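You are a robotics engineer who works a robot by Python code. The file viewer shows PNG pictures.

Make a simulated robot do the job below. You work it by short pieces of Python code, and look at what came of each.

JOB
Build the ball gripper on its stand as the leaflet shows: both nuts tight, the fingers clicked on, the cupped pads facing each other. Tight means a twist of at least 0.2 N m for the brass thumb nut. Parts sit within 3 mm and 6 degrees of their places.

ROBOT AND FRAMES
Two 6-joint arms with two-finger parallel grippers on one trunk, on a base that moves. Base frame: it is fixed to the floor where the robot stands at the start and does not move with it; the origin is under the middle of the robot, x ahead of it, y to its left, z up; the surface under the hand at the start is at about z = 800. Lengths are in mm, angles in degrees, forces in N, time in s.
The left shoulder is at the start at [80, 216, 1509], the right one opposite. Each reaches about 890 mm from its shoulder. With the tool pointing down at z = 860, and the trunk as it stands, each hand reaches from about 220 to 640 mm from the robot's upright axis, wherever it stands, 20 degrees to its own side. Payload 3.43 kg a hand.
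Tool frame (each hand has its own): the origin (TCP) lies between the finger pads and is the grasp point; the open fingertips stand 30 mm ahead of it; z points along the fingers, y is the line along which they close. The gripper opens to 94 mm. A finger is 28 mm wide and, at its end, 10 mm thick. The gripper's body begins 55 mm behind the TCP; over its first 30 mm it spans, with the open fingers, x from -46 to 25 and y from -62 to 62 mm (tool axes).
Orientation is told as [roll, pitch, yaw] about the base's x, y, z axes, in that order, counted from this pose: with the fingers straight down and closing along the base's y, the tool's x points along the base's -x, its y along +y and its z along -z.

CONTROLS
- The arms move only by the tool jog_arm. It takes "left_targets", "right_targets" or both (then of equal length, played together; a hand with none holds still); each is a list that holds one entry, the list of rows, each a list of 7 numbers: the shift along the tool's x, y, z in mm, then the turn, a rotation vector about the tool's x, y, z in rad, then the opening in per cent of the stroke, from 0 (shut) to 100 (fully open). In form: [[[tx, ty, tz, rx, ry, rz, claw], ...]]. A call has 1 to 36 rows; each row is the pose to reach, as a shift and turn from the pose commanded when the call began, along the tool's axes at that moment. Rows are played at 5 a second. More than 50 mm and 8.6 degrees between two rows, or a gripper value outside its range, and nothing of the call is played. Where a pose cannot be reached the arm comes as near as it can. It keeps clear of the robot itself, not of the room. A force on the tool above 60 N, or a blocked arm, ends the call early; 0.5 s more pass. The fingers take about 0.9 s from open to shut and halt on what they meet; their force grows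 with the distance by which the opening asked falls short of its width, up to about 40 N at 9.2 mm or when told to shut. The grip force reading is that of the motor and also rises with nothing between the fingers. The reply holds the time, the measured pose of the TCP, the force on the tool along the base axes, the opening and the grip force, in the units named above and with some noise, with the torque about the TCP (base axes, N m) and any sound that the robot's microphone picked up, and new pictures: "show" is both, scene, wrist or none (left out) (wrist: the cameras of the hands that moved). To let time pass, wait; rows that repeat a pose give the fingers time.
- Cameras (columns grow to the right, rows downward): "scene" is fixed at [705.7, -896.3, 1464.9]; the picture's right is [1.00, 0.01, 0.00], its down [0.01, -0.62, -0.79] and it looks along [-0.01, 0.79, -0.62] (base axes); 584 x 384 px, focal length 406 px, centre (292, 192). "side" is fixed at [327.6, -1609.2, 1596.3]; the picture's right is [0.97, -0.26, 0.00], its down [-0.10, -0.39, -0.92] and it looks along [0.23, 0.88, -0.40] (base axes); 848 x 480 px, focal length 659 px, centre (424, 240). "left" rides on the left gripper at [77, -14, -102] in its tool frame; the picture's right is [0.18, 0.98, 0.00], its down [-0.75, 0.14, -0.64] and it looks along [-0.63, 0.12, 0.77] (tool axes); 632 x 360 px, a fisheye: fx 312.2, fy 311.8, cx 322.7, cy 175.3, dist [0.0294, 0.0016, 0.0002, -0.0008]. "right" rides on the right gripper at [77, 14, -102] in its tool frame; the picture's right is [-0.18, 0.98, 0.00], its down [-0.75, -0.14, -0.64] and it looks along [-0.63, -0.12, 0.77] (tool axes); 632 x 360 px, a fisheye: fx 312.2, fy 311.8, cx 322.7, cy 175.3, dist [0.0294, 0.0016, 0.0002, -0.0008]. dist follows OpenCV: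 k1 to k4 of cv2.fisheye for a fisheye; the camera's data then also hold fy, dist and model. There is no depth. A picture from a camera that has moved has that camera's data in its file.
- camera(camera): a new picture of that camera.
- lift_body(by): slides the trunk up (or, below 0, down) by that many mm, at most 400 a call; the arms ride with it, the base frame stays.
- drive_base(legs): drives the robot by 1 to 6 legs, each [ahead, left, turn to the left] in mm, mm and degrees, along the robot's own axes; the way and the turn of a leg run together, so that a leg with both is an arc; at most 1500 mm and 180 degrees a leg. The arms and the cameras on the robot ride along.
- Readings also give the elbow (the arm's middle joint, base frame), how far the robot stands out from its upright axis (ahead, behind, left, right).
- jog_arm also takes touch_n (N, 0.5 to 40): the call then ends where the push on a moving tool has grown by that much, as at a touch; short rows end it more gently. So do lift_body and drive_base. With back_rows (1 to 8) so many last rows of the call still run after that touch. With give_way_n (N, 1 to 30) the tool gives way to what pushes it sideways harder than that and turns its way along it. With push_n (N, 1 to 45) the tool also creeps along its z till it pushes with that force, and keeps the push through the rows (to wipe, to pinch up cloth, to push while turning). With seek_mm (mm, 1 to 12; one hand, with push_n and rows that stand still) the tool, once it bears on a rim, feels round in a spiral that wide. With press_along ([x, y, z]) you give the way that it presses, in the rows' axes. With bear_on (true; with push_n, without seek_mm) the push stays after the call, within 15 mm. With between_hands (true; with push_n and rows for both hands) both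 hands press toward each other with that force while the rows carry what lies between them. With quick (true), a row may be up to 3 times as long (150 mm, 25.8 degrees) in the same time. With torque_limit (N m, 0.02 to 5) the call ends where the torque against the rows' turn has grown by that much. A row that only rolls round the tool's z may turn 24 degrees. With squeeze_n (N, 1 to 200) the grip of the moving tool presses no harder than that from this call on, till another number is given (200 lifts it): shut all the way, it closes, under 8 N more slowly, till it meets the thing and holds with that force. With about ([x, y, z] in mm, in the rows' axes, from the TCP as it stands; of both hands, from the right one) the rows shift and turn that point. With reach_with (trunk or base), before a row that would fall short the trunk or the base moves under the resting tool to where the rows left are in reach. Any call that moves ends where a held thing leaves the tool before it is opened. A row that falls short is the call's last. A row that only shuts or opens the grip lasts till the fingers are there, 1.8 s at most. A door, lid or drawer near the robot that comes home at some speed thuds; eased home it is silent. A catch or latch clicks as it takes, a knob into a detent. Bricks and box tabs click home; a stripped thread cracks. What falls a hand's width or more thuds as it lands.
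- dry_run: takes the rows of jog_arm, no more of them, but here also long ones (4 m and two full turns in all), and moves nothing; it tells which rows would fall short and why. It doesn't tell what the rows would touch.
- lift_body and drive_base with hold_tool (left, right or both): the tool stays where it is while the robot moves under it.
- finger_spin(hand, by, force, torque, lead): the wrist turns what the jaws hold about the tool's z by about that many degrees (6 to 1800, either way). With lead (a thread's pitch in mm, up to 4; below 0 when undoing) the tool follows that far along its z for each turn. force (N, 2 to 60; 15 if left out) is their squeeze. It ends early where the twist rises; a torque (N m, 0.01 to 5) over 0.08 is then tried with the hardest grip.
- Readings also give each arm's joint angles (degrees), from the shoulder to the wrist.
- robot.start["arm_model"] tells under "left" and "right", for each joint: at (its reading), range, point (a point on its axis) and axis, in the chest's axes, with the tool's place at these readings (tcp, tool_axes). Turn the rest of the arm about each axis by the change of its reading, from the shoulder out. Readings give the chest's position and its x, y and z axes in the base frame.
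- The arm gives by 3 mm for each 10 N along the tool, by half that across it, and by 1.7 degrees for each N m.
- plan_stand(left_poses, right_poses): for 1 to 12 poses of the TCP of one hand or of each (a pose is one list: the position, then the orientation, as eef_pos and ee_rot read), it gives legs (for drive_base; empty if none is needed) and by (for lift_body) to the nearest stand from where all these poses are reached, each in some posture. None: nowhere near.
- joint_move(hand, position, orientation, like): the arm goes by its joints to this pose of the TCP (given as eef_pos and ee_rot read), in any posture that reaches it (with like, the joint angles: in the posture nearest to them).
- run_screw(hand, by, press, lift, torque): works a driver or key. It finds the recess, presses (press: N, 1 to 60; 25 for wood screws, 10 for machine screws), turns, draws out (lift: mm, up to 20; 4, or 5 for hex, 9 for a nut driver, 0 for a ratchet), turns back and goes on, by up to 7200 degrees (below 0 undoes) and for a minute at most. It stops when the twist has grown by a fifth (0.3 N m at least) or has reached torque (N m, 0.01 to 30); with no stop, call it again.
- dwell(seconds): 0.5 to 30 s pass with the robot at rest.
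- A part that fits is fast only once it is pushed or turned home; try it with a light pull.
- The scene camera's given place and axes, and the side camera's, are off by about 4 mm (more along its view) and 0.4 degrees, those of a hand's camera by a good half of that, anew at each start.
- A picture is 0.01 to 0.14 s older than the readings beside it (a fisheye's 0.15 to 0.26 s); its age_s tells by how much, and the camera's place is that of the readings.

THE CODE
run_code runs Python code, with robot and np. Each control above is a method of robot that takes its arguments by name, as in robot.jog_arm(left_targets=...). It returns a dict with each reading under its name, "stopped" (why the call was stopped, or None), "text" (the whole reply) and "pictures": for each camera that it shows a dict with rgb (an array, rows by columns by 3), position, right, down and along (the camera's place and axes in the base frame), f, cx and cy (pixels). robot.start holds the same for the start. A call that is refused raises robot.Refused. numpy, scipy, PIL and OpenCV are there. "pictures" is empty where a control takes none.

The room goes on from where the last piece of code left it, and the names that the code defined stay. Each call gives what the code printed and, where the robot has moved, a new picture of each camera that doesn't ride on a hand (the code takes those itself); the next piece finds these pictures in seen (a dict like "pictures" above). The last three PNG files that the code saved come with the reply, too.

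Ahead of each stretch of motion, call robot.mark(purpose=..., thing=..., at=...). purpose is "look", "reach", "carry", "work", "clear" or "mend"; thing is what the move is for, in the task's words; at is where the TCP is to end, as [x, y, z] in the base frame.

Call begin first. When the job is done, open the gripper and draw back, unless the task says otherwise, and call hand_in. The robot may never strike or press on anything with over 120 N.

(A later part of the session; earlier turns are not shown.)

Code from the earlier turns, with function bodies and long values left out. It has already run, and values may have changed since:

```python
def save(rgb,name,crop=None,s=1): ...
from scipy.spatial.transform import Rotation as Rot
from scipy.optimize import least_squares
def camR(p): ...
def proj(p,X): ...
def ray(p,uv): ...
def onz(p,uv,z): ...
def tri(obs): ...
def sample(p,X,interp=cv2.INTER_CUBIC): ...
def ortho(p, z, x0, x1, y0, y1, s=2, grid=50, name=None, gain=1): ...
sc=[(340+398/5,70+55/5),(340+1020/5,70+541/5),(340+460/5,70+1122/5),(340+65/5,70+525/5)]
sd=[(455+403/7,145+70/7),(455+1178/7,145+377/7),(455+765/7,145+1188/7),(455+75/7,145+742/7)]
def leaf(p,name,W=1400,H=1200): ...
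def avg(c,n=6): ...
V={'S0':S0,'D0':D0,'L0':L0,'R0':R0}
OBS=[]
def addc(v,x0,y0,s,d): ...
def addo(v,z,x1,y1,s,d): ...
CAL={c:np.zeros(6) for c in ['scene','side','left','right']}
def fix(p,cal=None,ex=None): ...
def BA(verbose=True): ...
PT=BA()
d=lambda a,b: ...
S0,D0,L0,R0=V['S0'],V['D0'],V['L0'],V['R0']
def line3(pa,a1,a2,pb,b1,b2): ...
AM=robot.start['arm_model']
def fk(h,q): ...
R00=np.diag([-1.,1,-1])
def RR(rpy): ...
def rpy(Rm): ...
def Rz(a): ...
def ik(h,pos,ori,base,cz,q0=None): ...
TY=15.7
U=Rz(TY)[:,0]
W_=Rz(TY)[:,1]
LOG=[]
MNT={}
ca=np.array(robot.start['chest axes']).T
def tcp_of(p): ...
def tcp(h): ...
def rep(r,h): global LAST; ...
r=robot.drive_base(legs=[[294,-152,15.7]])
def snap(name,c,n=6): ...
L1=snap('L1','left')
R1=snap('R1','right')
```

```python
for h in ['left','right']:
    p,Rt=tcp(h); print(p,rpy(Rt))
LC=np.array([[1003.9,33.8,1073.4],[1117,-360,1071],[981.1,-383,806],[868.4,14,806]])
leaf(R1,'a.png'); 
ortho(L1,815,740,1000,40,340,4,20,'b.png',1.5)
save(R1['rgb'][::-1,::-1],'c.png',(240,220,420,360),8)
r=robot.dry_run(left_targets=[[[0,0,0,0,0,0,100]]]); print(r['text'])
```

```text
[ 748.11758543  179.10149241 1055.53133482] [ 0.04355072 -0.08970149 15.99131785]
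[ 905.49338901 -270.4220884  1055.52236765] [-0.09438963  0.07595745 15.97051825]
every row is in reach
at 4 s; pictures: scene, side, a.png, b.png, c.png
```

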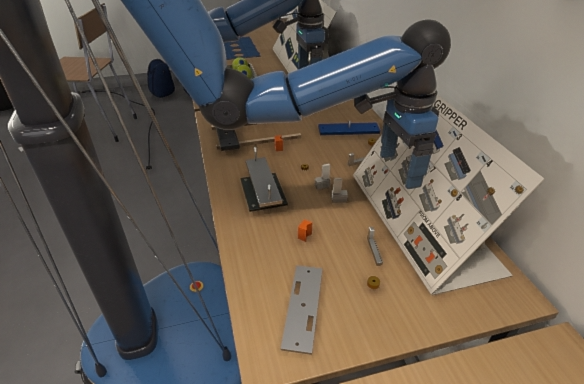

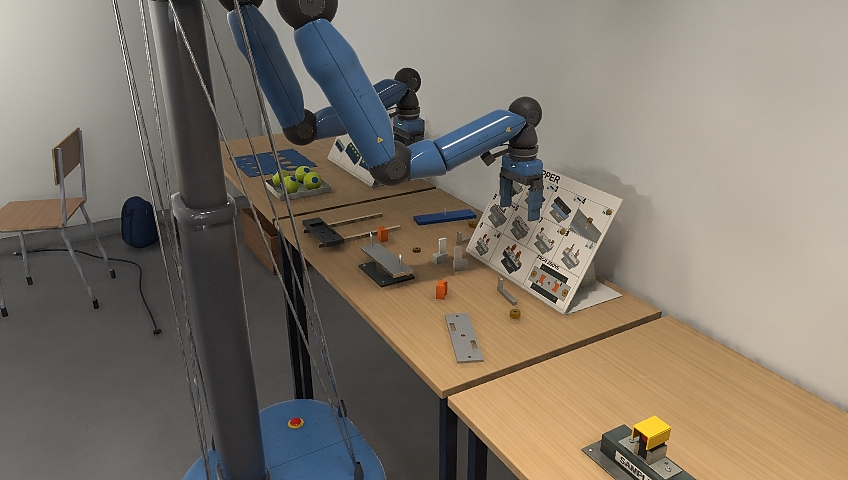

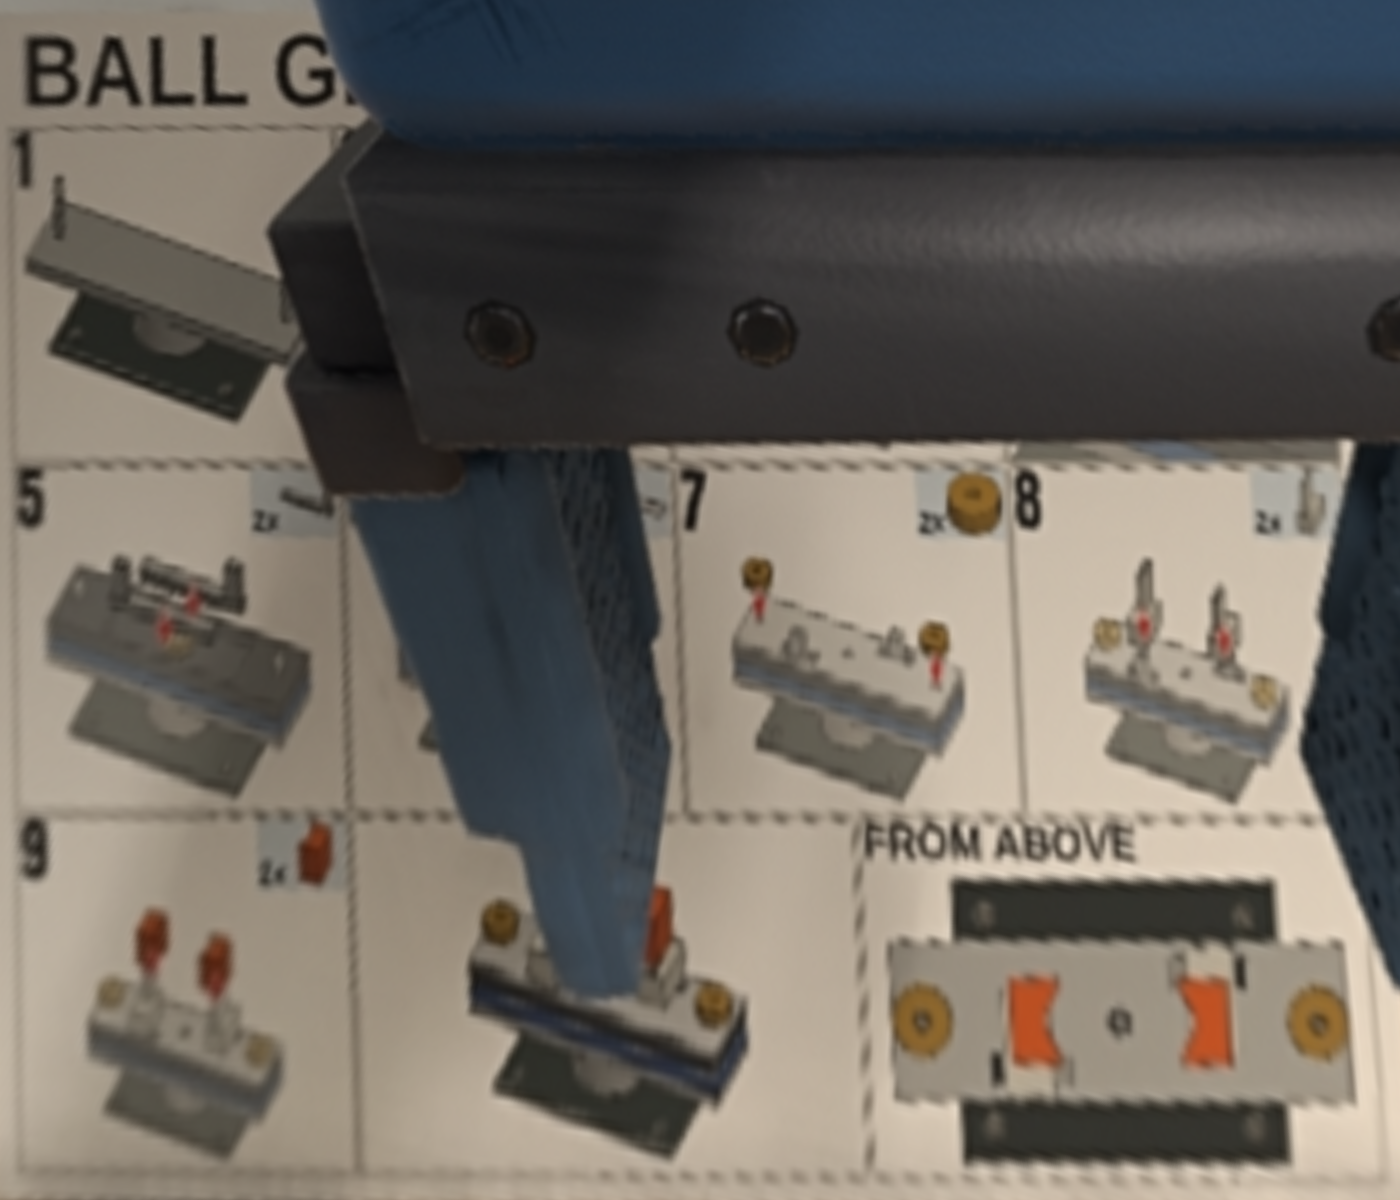

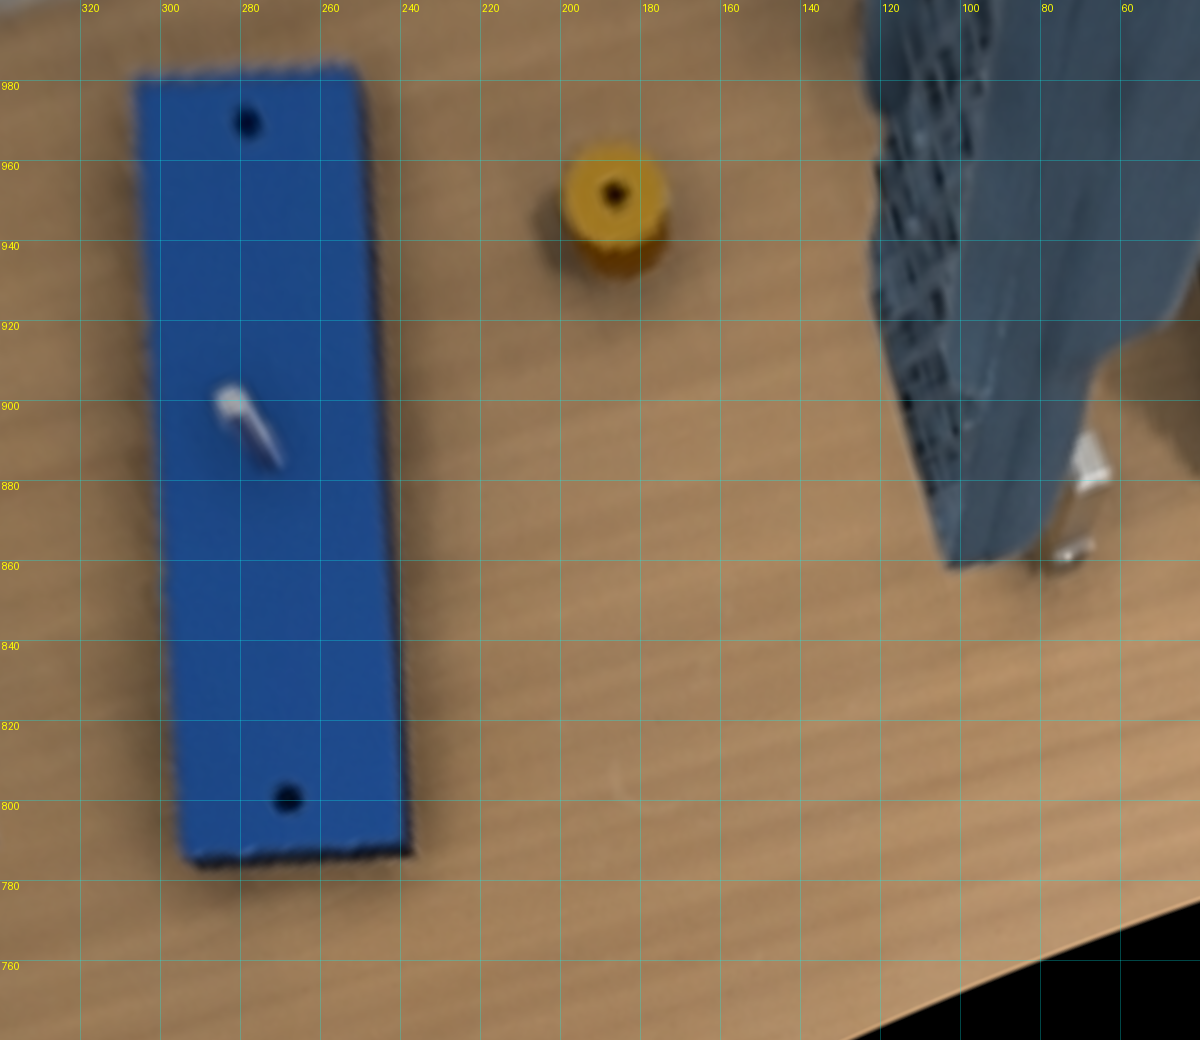

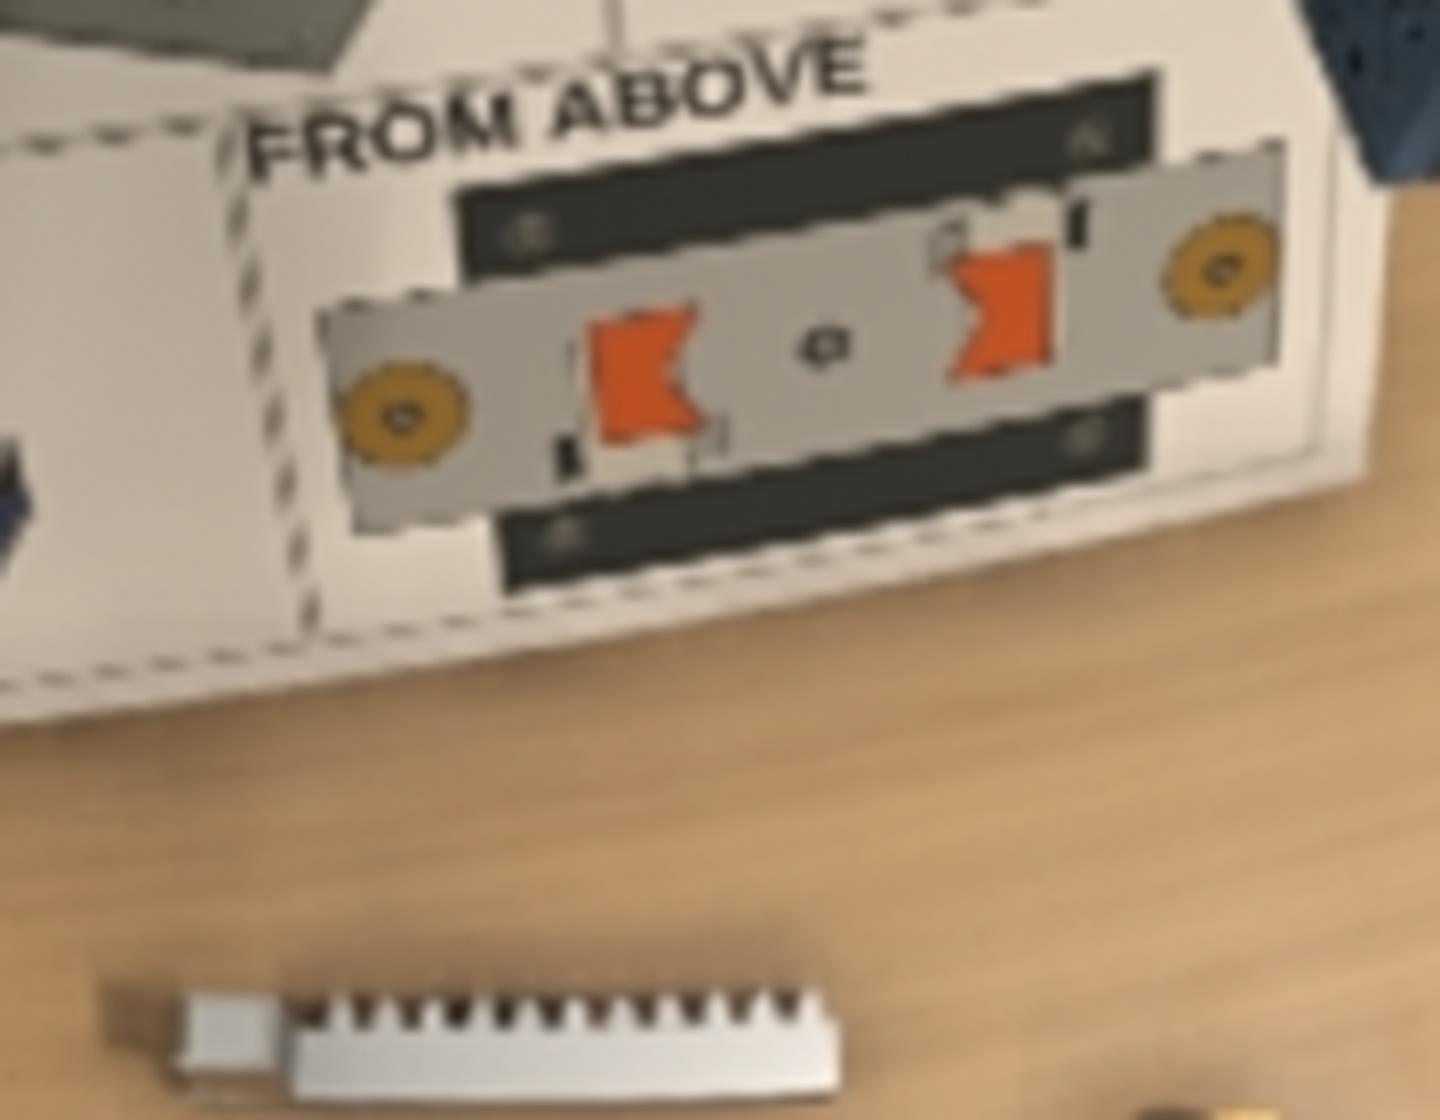

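```python
from scipy.ndimage import gaussian_filter1d
CLAW={'left':100.,'right':100.}
def est(h):
    p,Rt=tcp(h); p2=np.array(LAST[h+'_eef_pos']); R2=RR(LAST[h+'_ee_rot'])
    return (p+p2)/2, Rot.from_matrix([Rt,R2]).mean().as_matrix()
def plan(h,wps,v=170,w=38,blend=12,n=None,hold=0,start=None):
    # wps: [x,y,z,yaw,opening mm (,roll,pitch)]; yaw is unwrapped from the present one
    p0,R0_=start or est(h); a=rpy(R0_)
    K=[np.r_[p0,a[2],CLAW[h]*.94,a[0],a[1]]]
    for q in wps: K.append(np.r_[q,[0,0]][:7])
    K=np.array(K,float); K[0,3]+=360*np.round((K[1,3]-K[0,3])/360)
    dK=np.diff(K,axis=0); L=np.maximum(np.maximum(np.linalg.norm(dK[:,:3],axis=1),np.linalg.norm(dK[:,[3,5,6]],axis=1)*v/w),1e-3)
    s=np.r_[0,np.cumsum(L)]; ss=np.linspace(0,s[-1],600); Q=np.stack([np.interp(ss,s,K[:,i]) for i in range(7)],1)
    if len(wps)>1 and blend:
        sg=min(blend/s[-1]*600,100); Qp=np.r_[2*Q[0]-Q[:0:-1],Q,2*Q[-1]-Q[-2::-1]]; Q=gaussian_filter1d(Qp,sg,axis=0)[599:1199]
    ta=0.5; T=s[-1]/v+ta
    N=n or max(2,int(np.ceil(T*5))); T=N/5; ta=min(ta,T/2)
    tt=np.linspace(0,T,1000); vel=np.minimum(1,np.minimum(tt,T-tt)/ta); c=np.cumsum(vel); c=c/c[-1]*s[-1]
    si=np.interp(np.arange(1,N+1)/5,tt,c); rows=[]
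    for x in si:
        q=np.array([np.interp(x,ss,Q[:,i]) for i in range(7)])
        rows.append([*(R0_.T@(q[:3]-p0)),*Rot.from_matrix(R0_.T@RR([q[5],q[6],q[3]])).as_rotvec(),float(np.clip(q[4]/.94,0,100))])
    rows+= [rows[-1]]*hold
    return [[float(x) for x in r_] for r_ in rows]
def play(h,rows,**kw):
    r=robot.jog_arm(**{h+'_targets':[rows]},**kw); CLAW[h]=rows[-1][6]; rep(r,h); return r
def move(h,wps,v=170,w=38,blend=12,n=None,hold=0,**kw):
    return play(h,plan(h,wps,v,w,blend,n,hold),**kw)
def rel(h,d,dyaw=0,n=2,op=None,hold=0,**kw):
    p0,R0_=est(h); a=rpy(R0_); Rv=RR([0,0,a[2]]) if max(abs(a[0]),abs(a[1]))<.3 else R0_
    c=CLAW[h] if op is None else op/.94
    rows=[[*map(float,Rv.T@np.array(d,float)*(i+1)/n),0.,0.,float(-np.radians(dyaw)*(i+1)/n),float(c)] for i in range(n)]
    return play(h,rows+[rows[-1]]*hold,**kw)
def grip(h,op,**kw): return play(h,[[0.,0,0,0,0,0,op/.94]],**kw)
robot.mark(purpose='reach',thing='blue base plate',at=[850,271,880])
r=robot.lift_body(by=-85); rep(r,'left')
move('left',[[850,271,880,3.4,78]])
L2=snap('L2','left')
save(L2['rgb'][::-1,::-1],'a.png',s=2)
ortho(L2,815,770,1000,160,340,5,20,'b.png',1.5)
```

```text
t=5.1 stop=None tcp=[748.22 179.89 968.99] rpy=[1.000e-02 1.000e-02 1.608e+01] read=[748.8, 178.6, 970.3] [0.0, -0.1, 15.9] F=[0.5, -0.1, -0.4] T=[-0.01, 0.02, -0.01] w=93.9 g=0.1 q=[-7.8, 13.3, 0.0, 100.9, 0.0, -114.1, 7.8] chest=[312.1, -110.9, 1423.8]
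t=7.4 stop=None tcp=[849.08 271.53 880.16] rpy=[-0.18  0.14  3.21] read=[849.5, 271.4, 879.8] [-0.1, 0.1, 3.2] F=[-0.5, -0.7, 0.0] T=[0.05, 0.0, -0.03] w=77.0 g=0.1 q=[0.4, 33.0, 0.0, 53.8, 0.1, -87.0, -13.2] chest=[311.8, -110.9, 1423.8]
    left joints allow a turn about the tool's z of : [160.0, -180.0]
at 8 s; pictures: scene, side, a.png, b.png
```

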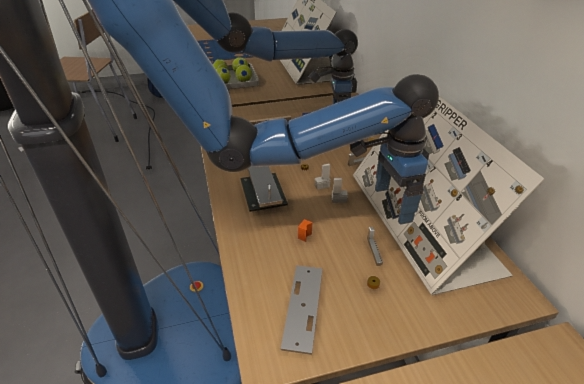

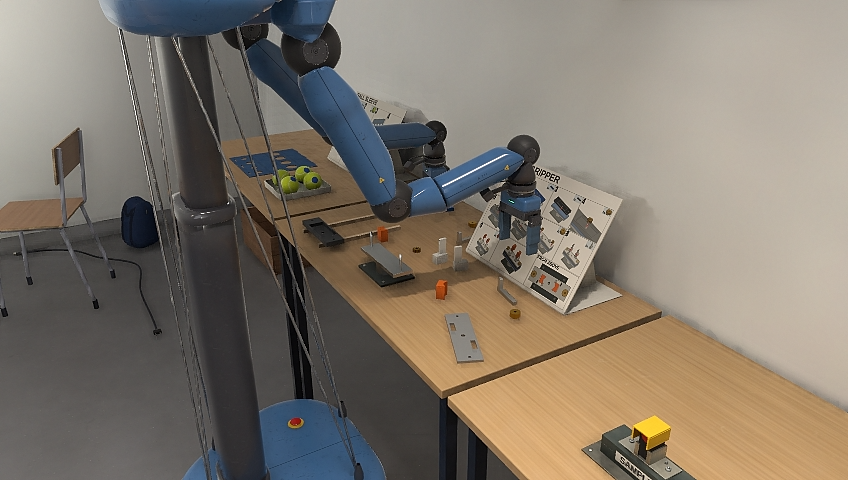

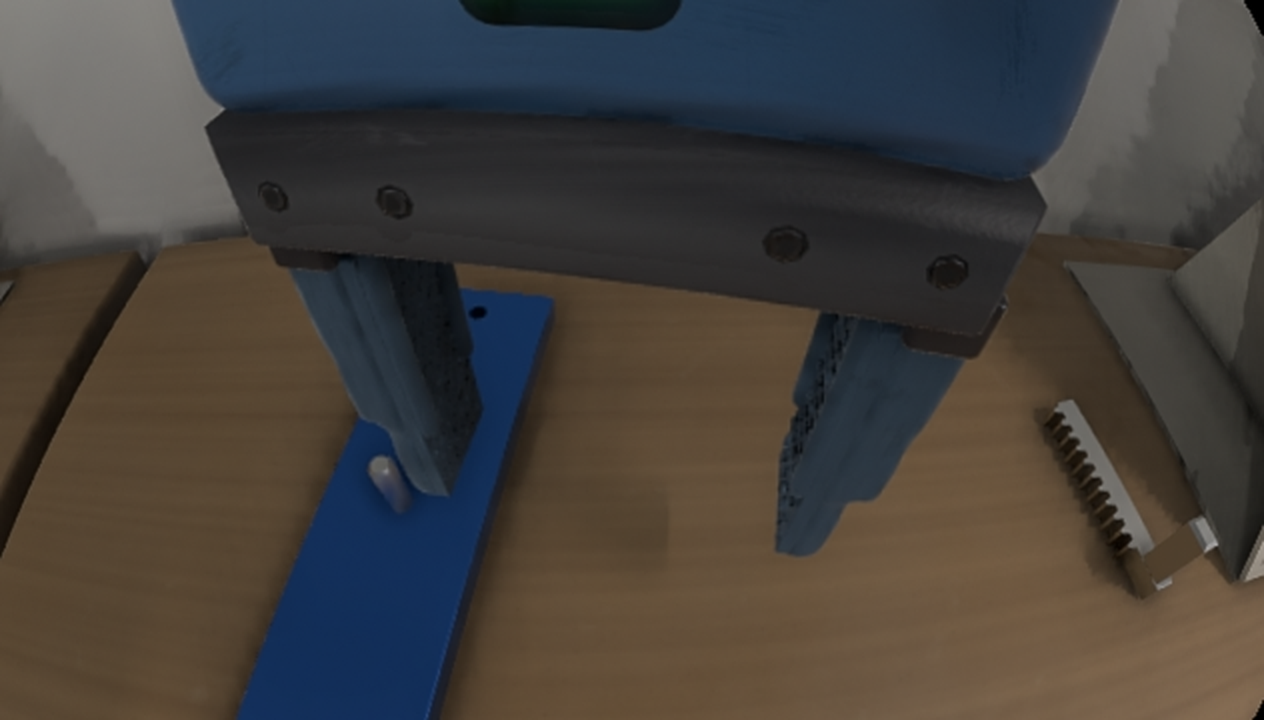

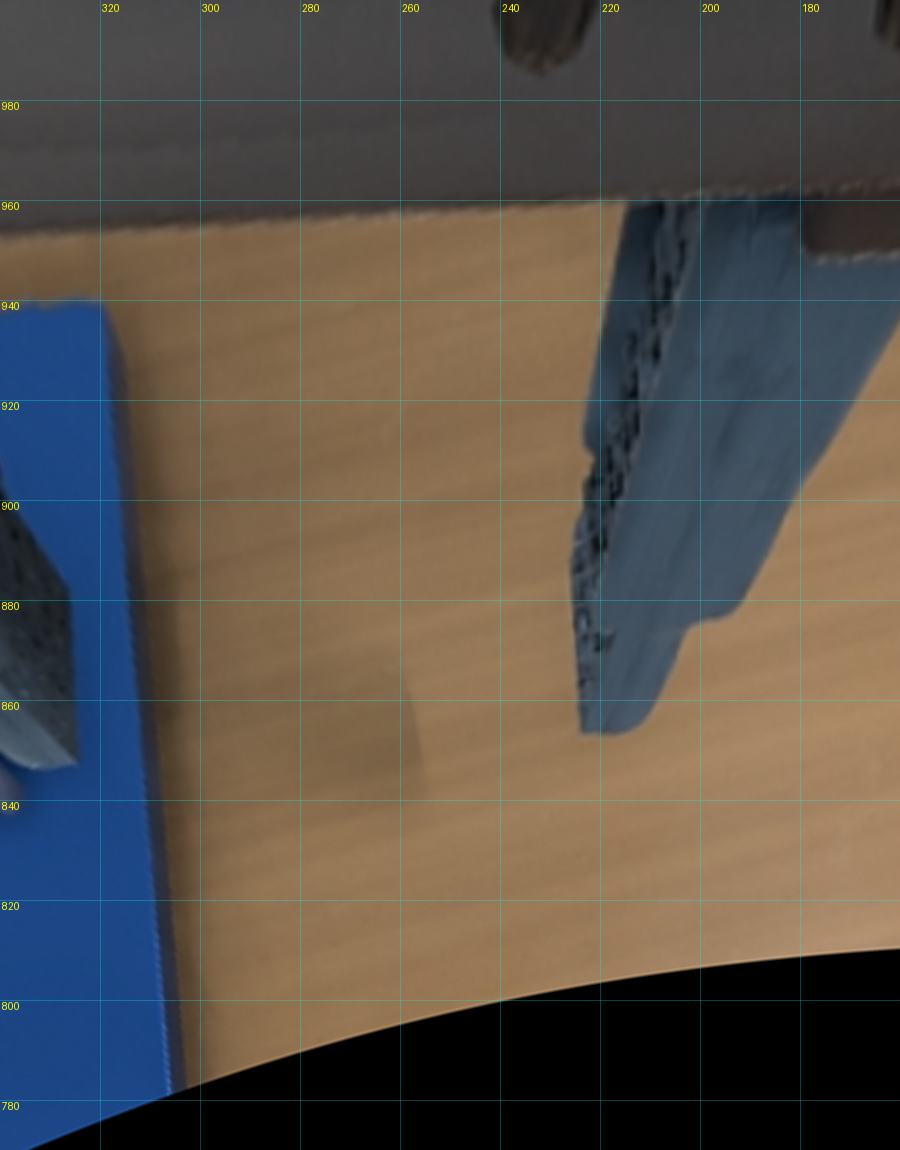

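```python
ortho(L2,815,720,1100,-20,520,2.5,20,'a.png',1.5)
S2=snap('S2','scene'); D2=snap('D2','side')
save(S2['rgb'],'b.png',(200,50,420,240),6)
save(D2['rgb'],'c.png',(290,120,540,320),6)
print(LAST['text'])
```

```text
clock: 7.4
left_eef_pos: [849.5, 271.4, 879.8]
left_ee_rot: [-0.1, 0.1, 3.2]
left_wrist_force: [-0.5, -0.7, 0.0]
left_ft_torque: [0.05, 0.0, -0.03]
left_width: 77.0
left_gripper_force: 0.1
left_joint angles: [0.4, 33.0, 0.0, 53.8, 0.1, -87.0, -13.2]
left_elbow: [549.5, 184.8, 1139.6]
right_eef_pos: [908.7, -270.1, 970.0]
right_ee_rot: [0.0, -0.1, 15.9]
right_wrist_force: [-0.5, 0.1, 0.6]
right_ft_torque: [-0.02, -0.03, 0.0]
right_width: 94.0
right_gripper_force: 0.0
right_joint angles: [12.9, 18.9, 0.0, 92.7, 0.0, -111.6, -12.9]
right_elbow: [599.3, -287.3, 1094.9]
left joints allow a turn about the tool's z of: [160.0, -180.0]
trunk travel left (down, up): [-755.0, 85.0]
robot x, y, heading: [310.3, -109.6, 15.8]
stands out: [672.0, 381.0, 381.0, 380.0]
chest position: [311.8, -110.9, 1423.8]
chest axes: [[0.9612, 0.2757, -0.0002], [-0.2757, 0.9612, 0.0], [0.0002, 0.0, 1.0]]
at 8 s; pictures: a.png, b.png, c.png
```

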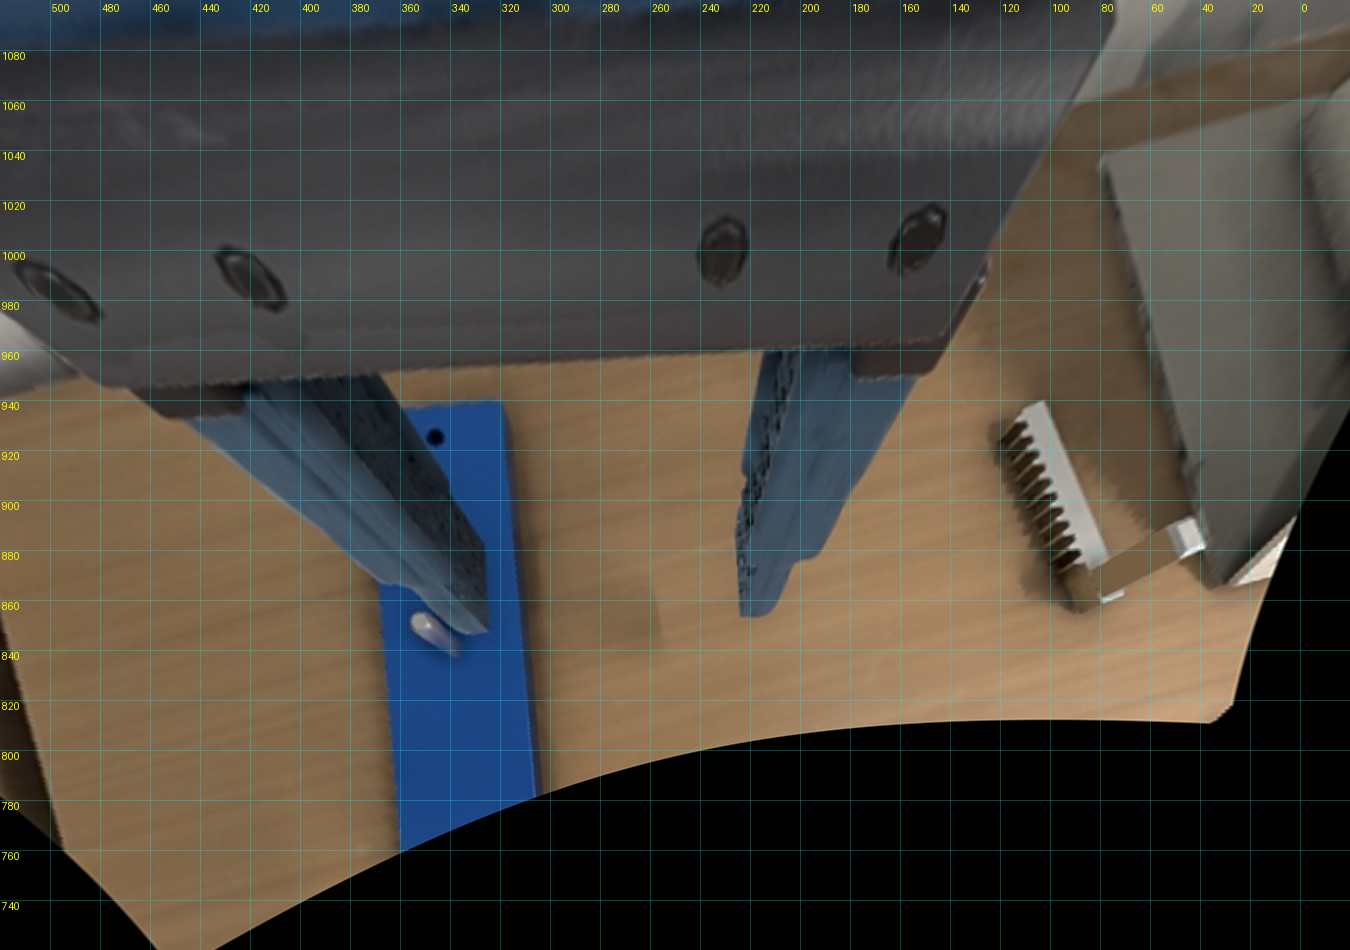

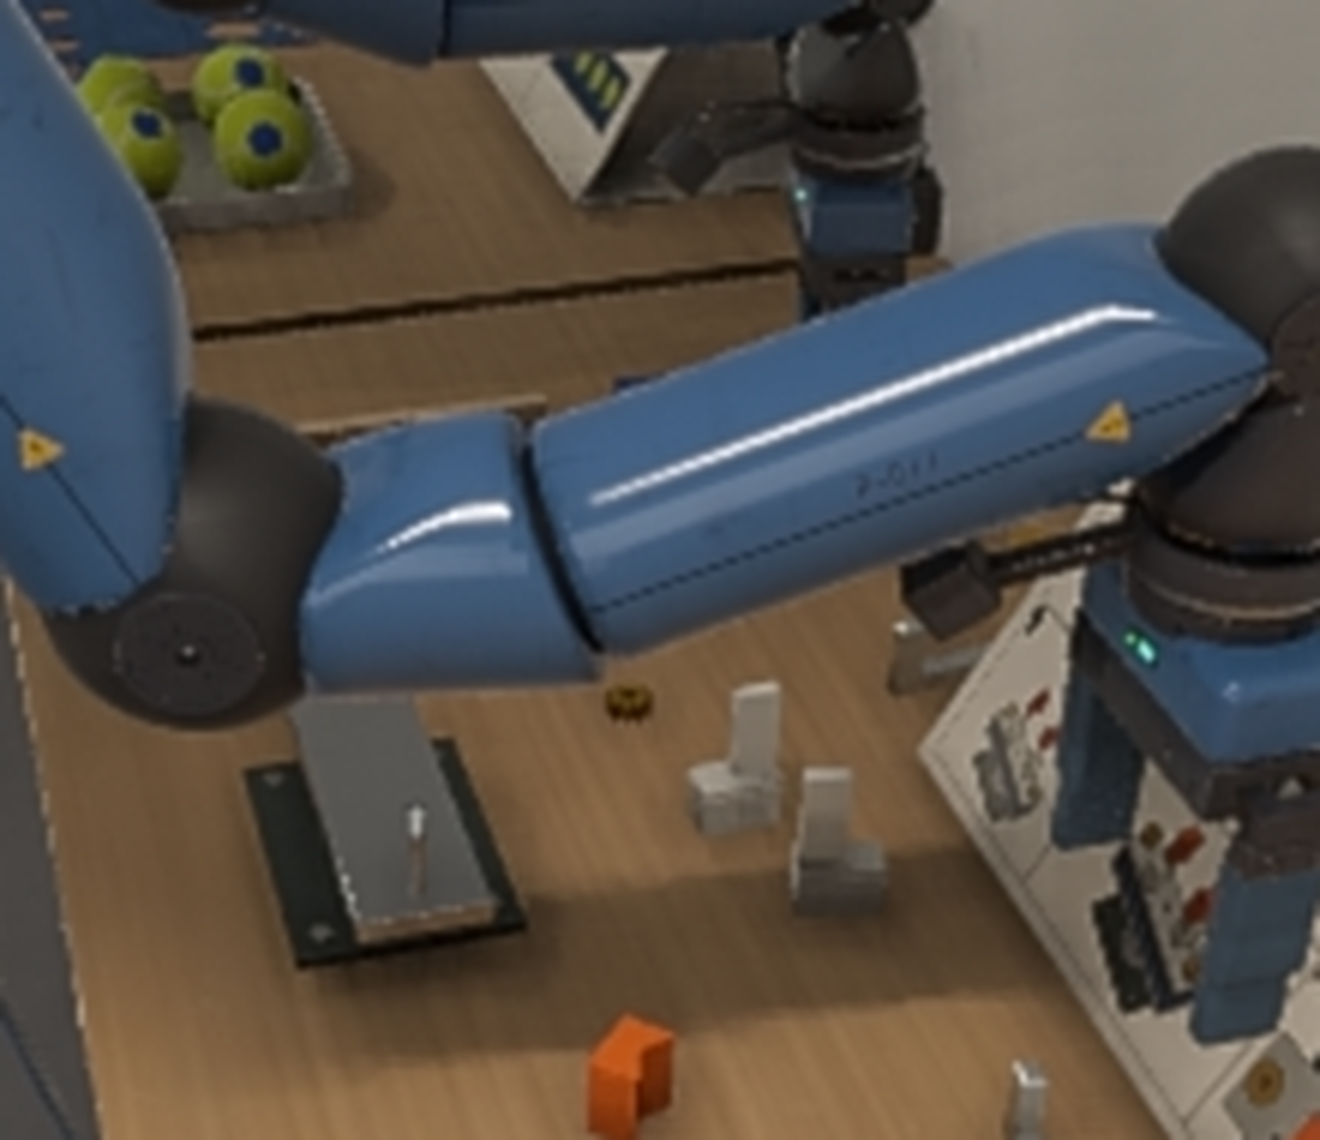

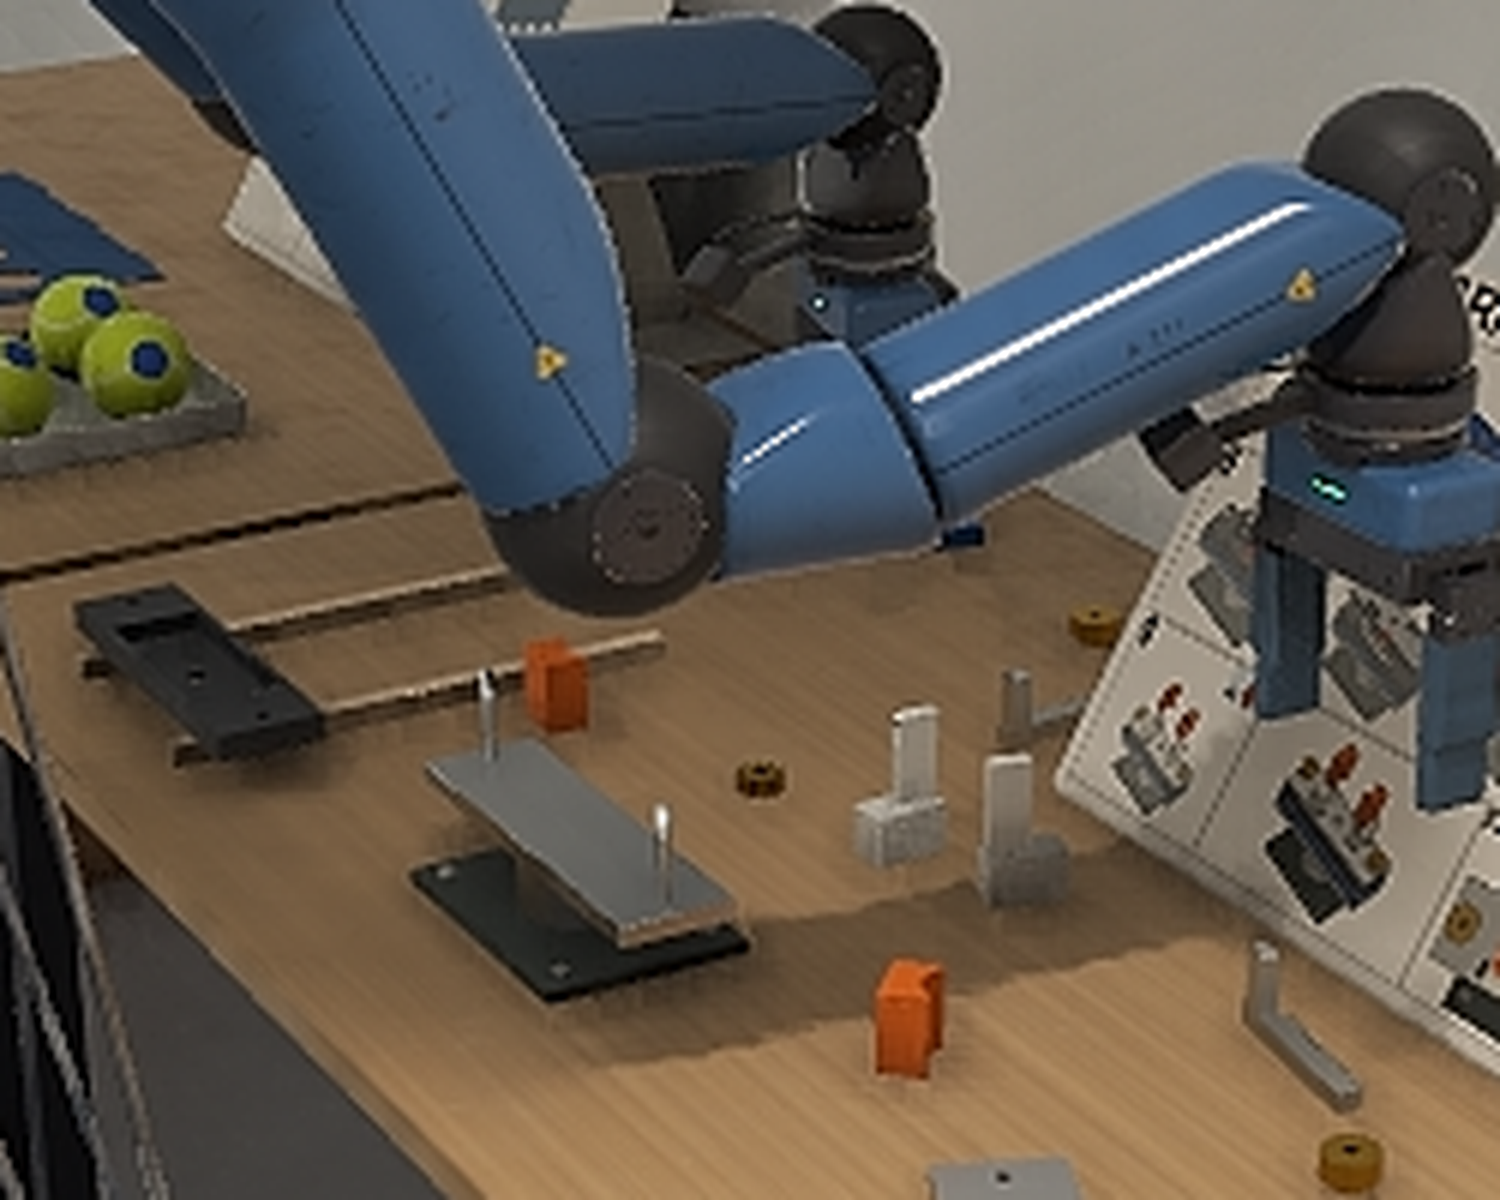

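```python
robot.mark(purpose='reach',thing='blue base plate',at=[806,337,836])
move('left',[[808,334,880,4.4,78],[805.6,336.7,856,4.4,78]],v=120,blend=8)
L3=snap('L3','left')
save(L3['rgb'][::-1,::-1],'a.png',s=2)
ortho(L3,815,740,930,260,420,6,20,'b.png',1.5)
```

```text
t=9.2 stop=None tcp=[805.37 336.21 856.13] rpy=[0.3  0.19 4.6 ] read=[805.8, 335.9, 855.6] [0.3, 0.1, 4.7] F=[0.3, -0.5, 0.3] T=[0.0, 0.04, 0.0] w=77.0 g=0.0 q=[8.4, 29.7, 0.0, 55.1, -0.3, -84.8, -19.7] chest=[312.0, -110.8, 1423.8]
    left joints allow a turn about the tool's z of : [150.0, -190.0]
at 9 s; pictures: scene, side, a.png, b.png
```

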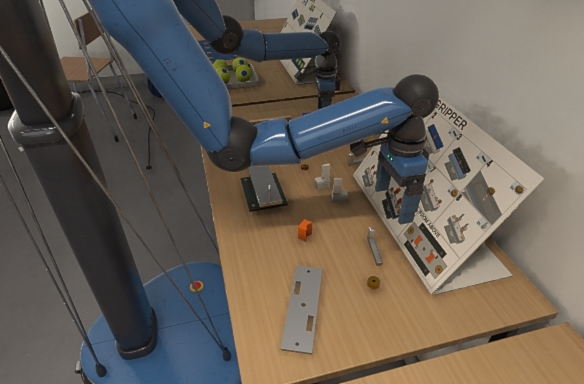

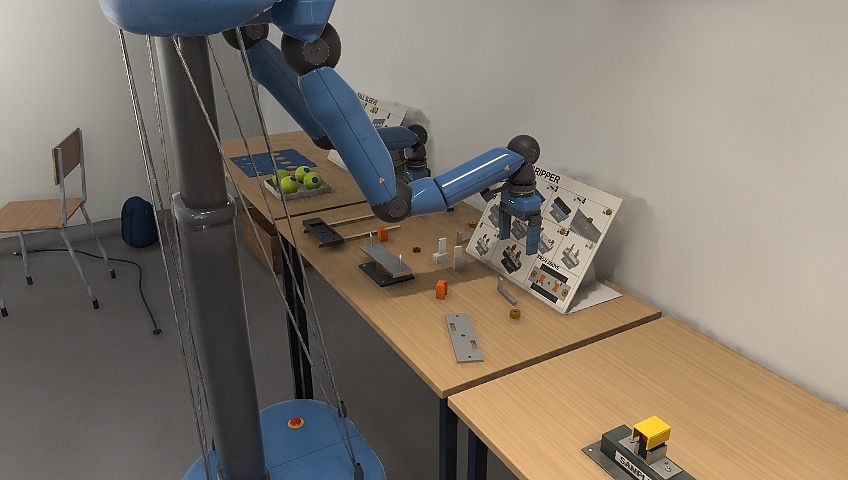

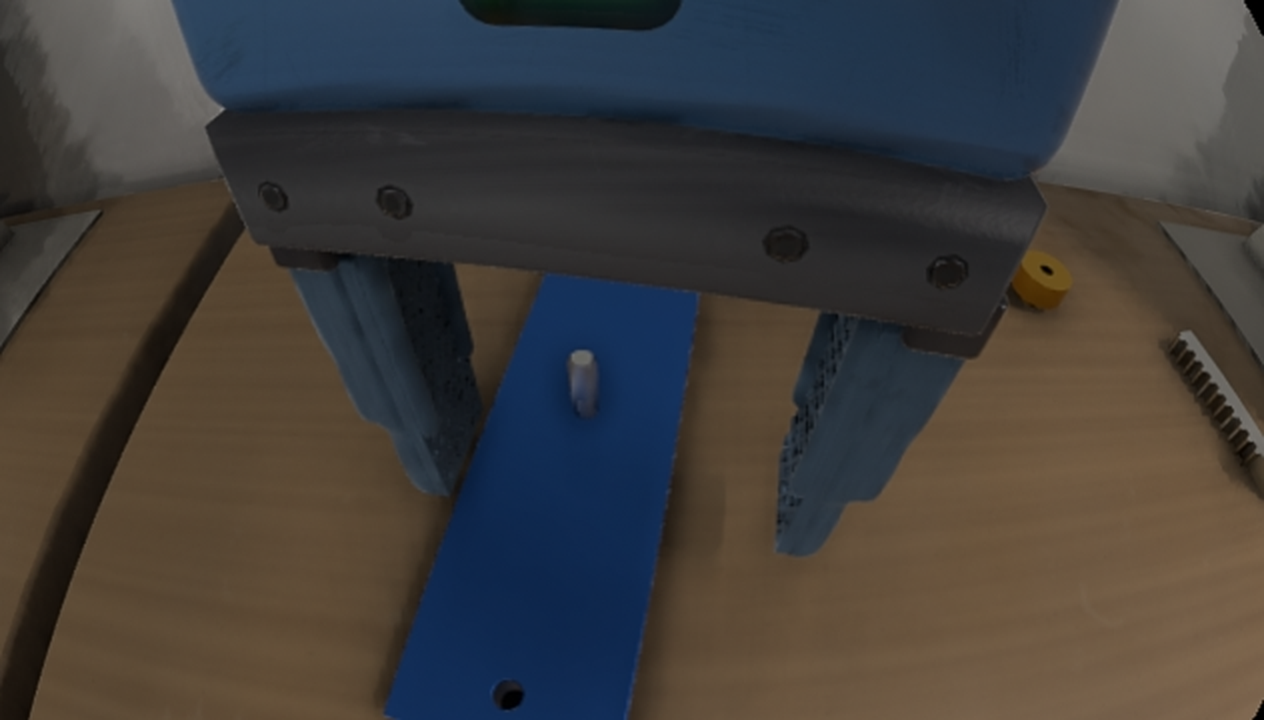

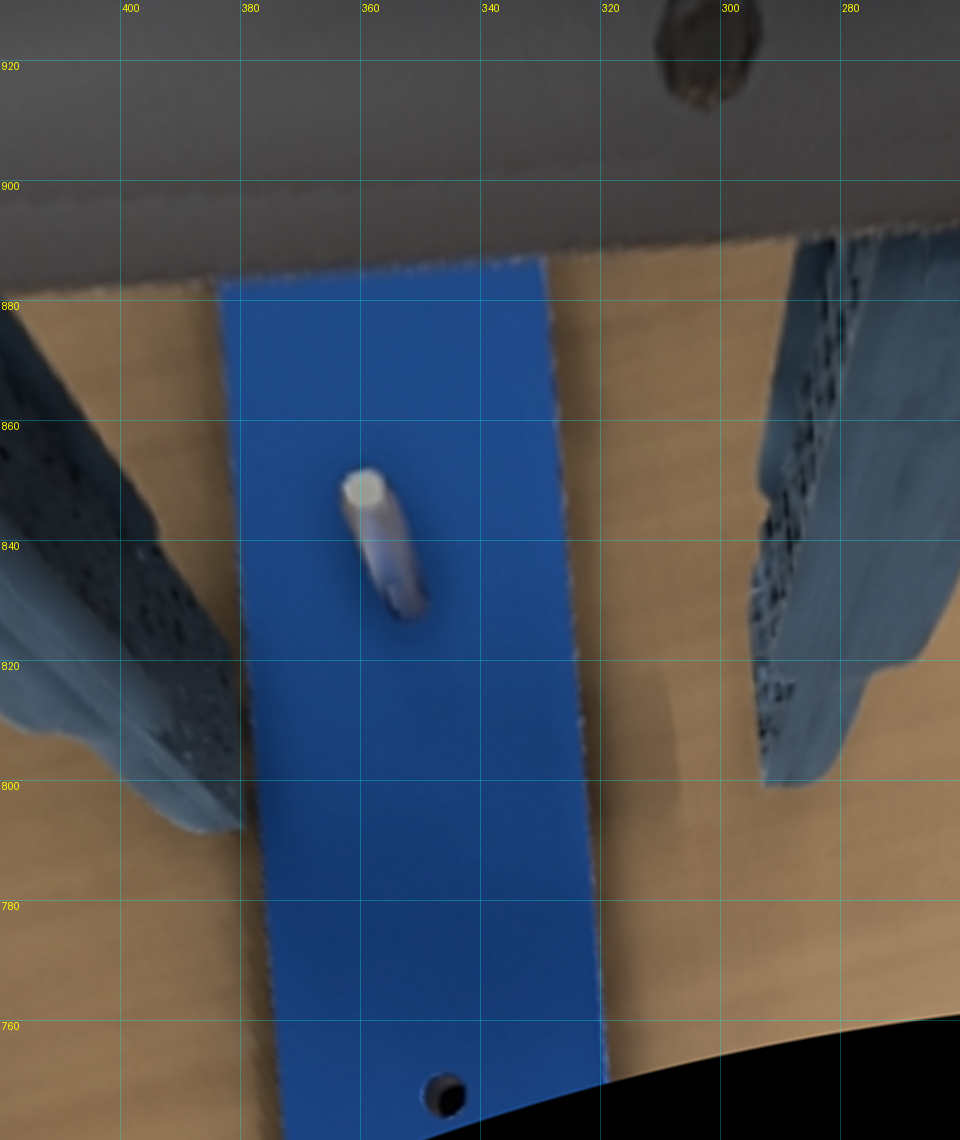

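```python
L4=snap('L4','left')
print(np.abs(L4['rgb']-L3['rgb']).mean(), L4['position'],L3['position'])
ortho(L4,815,730,930,260,420,6,20,'b.png',1.5)
```

```text
1.9686413404438197 [729.46248135 314.472763   960.82517881] [729.46248135 314.472763   960.82517881]
at 9 s; pictures: b.png
```

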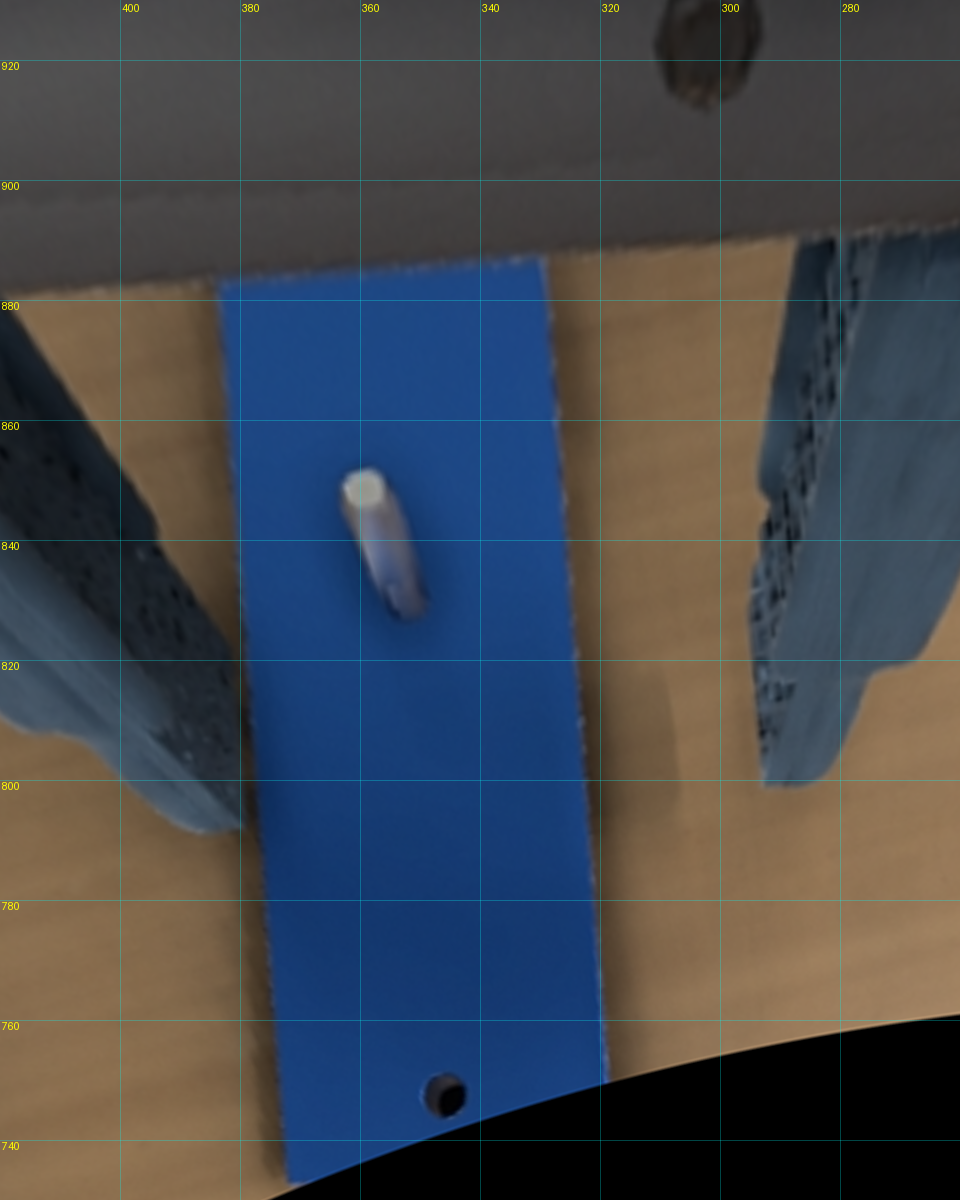

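```python
robot.mark(purpose='reach',thing='blue base plate',at=[794.5,349.8,836.5])
move('left',[[794.5,349.8,852,4.4,78],[794.5,349.8,836.5,4.4,72]],v=60,blend=4)
r=grip('left',0)
L5=snap('L5','left')
ortho(L5,815,730,880,290,410,7,10,'b.png',1.5)
```

```text
t=10.6 stop=None tcp=[794.7  351.38 837.3 ] rpy=[-0.2  -0.26  4.14] read=[794.8, 350.3, 837.7] [-0.2, -0.2, 4.2] F=[1.0, 0.0, -0.7] T=[-0.01, 0.02, -0.01] w=74.2 g=0.0 q=[10.5, 29.5, 0.0, 51.9, 0.3, -81.3, -22.4] chest=[312.0, -110.9, 1423.8]
    left joints allow a turn about the tool's z of : [150.0, -190.0]
t=11.9 stop=None tcp=[794.39 350.7  836.07] rpy=[-0.2  -0.17  4.24] read=[794.6, 350.0, 837.7] [-0.1, -0.2, 4.3] F=[-0.3, 0.2, 0.4] T=[-0.08, 0.02, -0.06] w=55.5 g=39.5 q=[10.4, 29.6, 0.0, 51.8, 0.2, -81.2, -22.2] chest=[310.2, -110.6, 1423.6]
    left_mean force : [-0.21, 0.33, 0.5]
    right_mean force : [0.18, -0.17, -0.04]
    left joints allow a turn about the tool's z of : [150.0, -190.0]
at 12 s; pictures: scene, side, b.png
```

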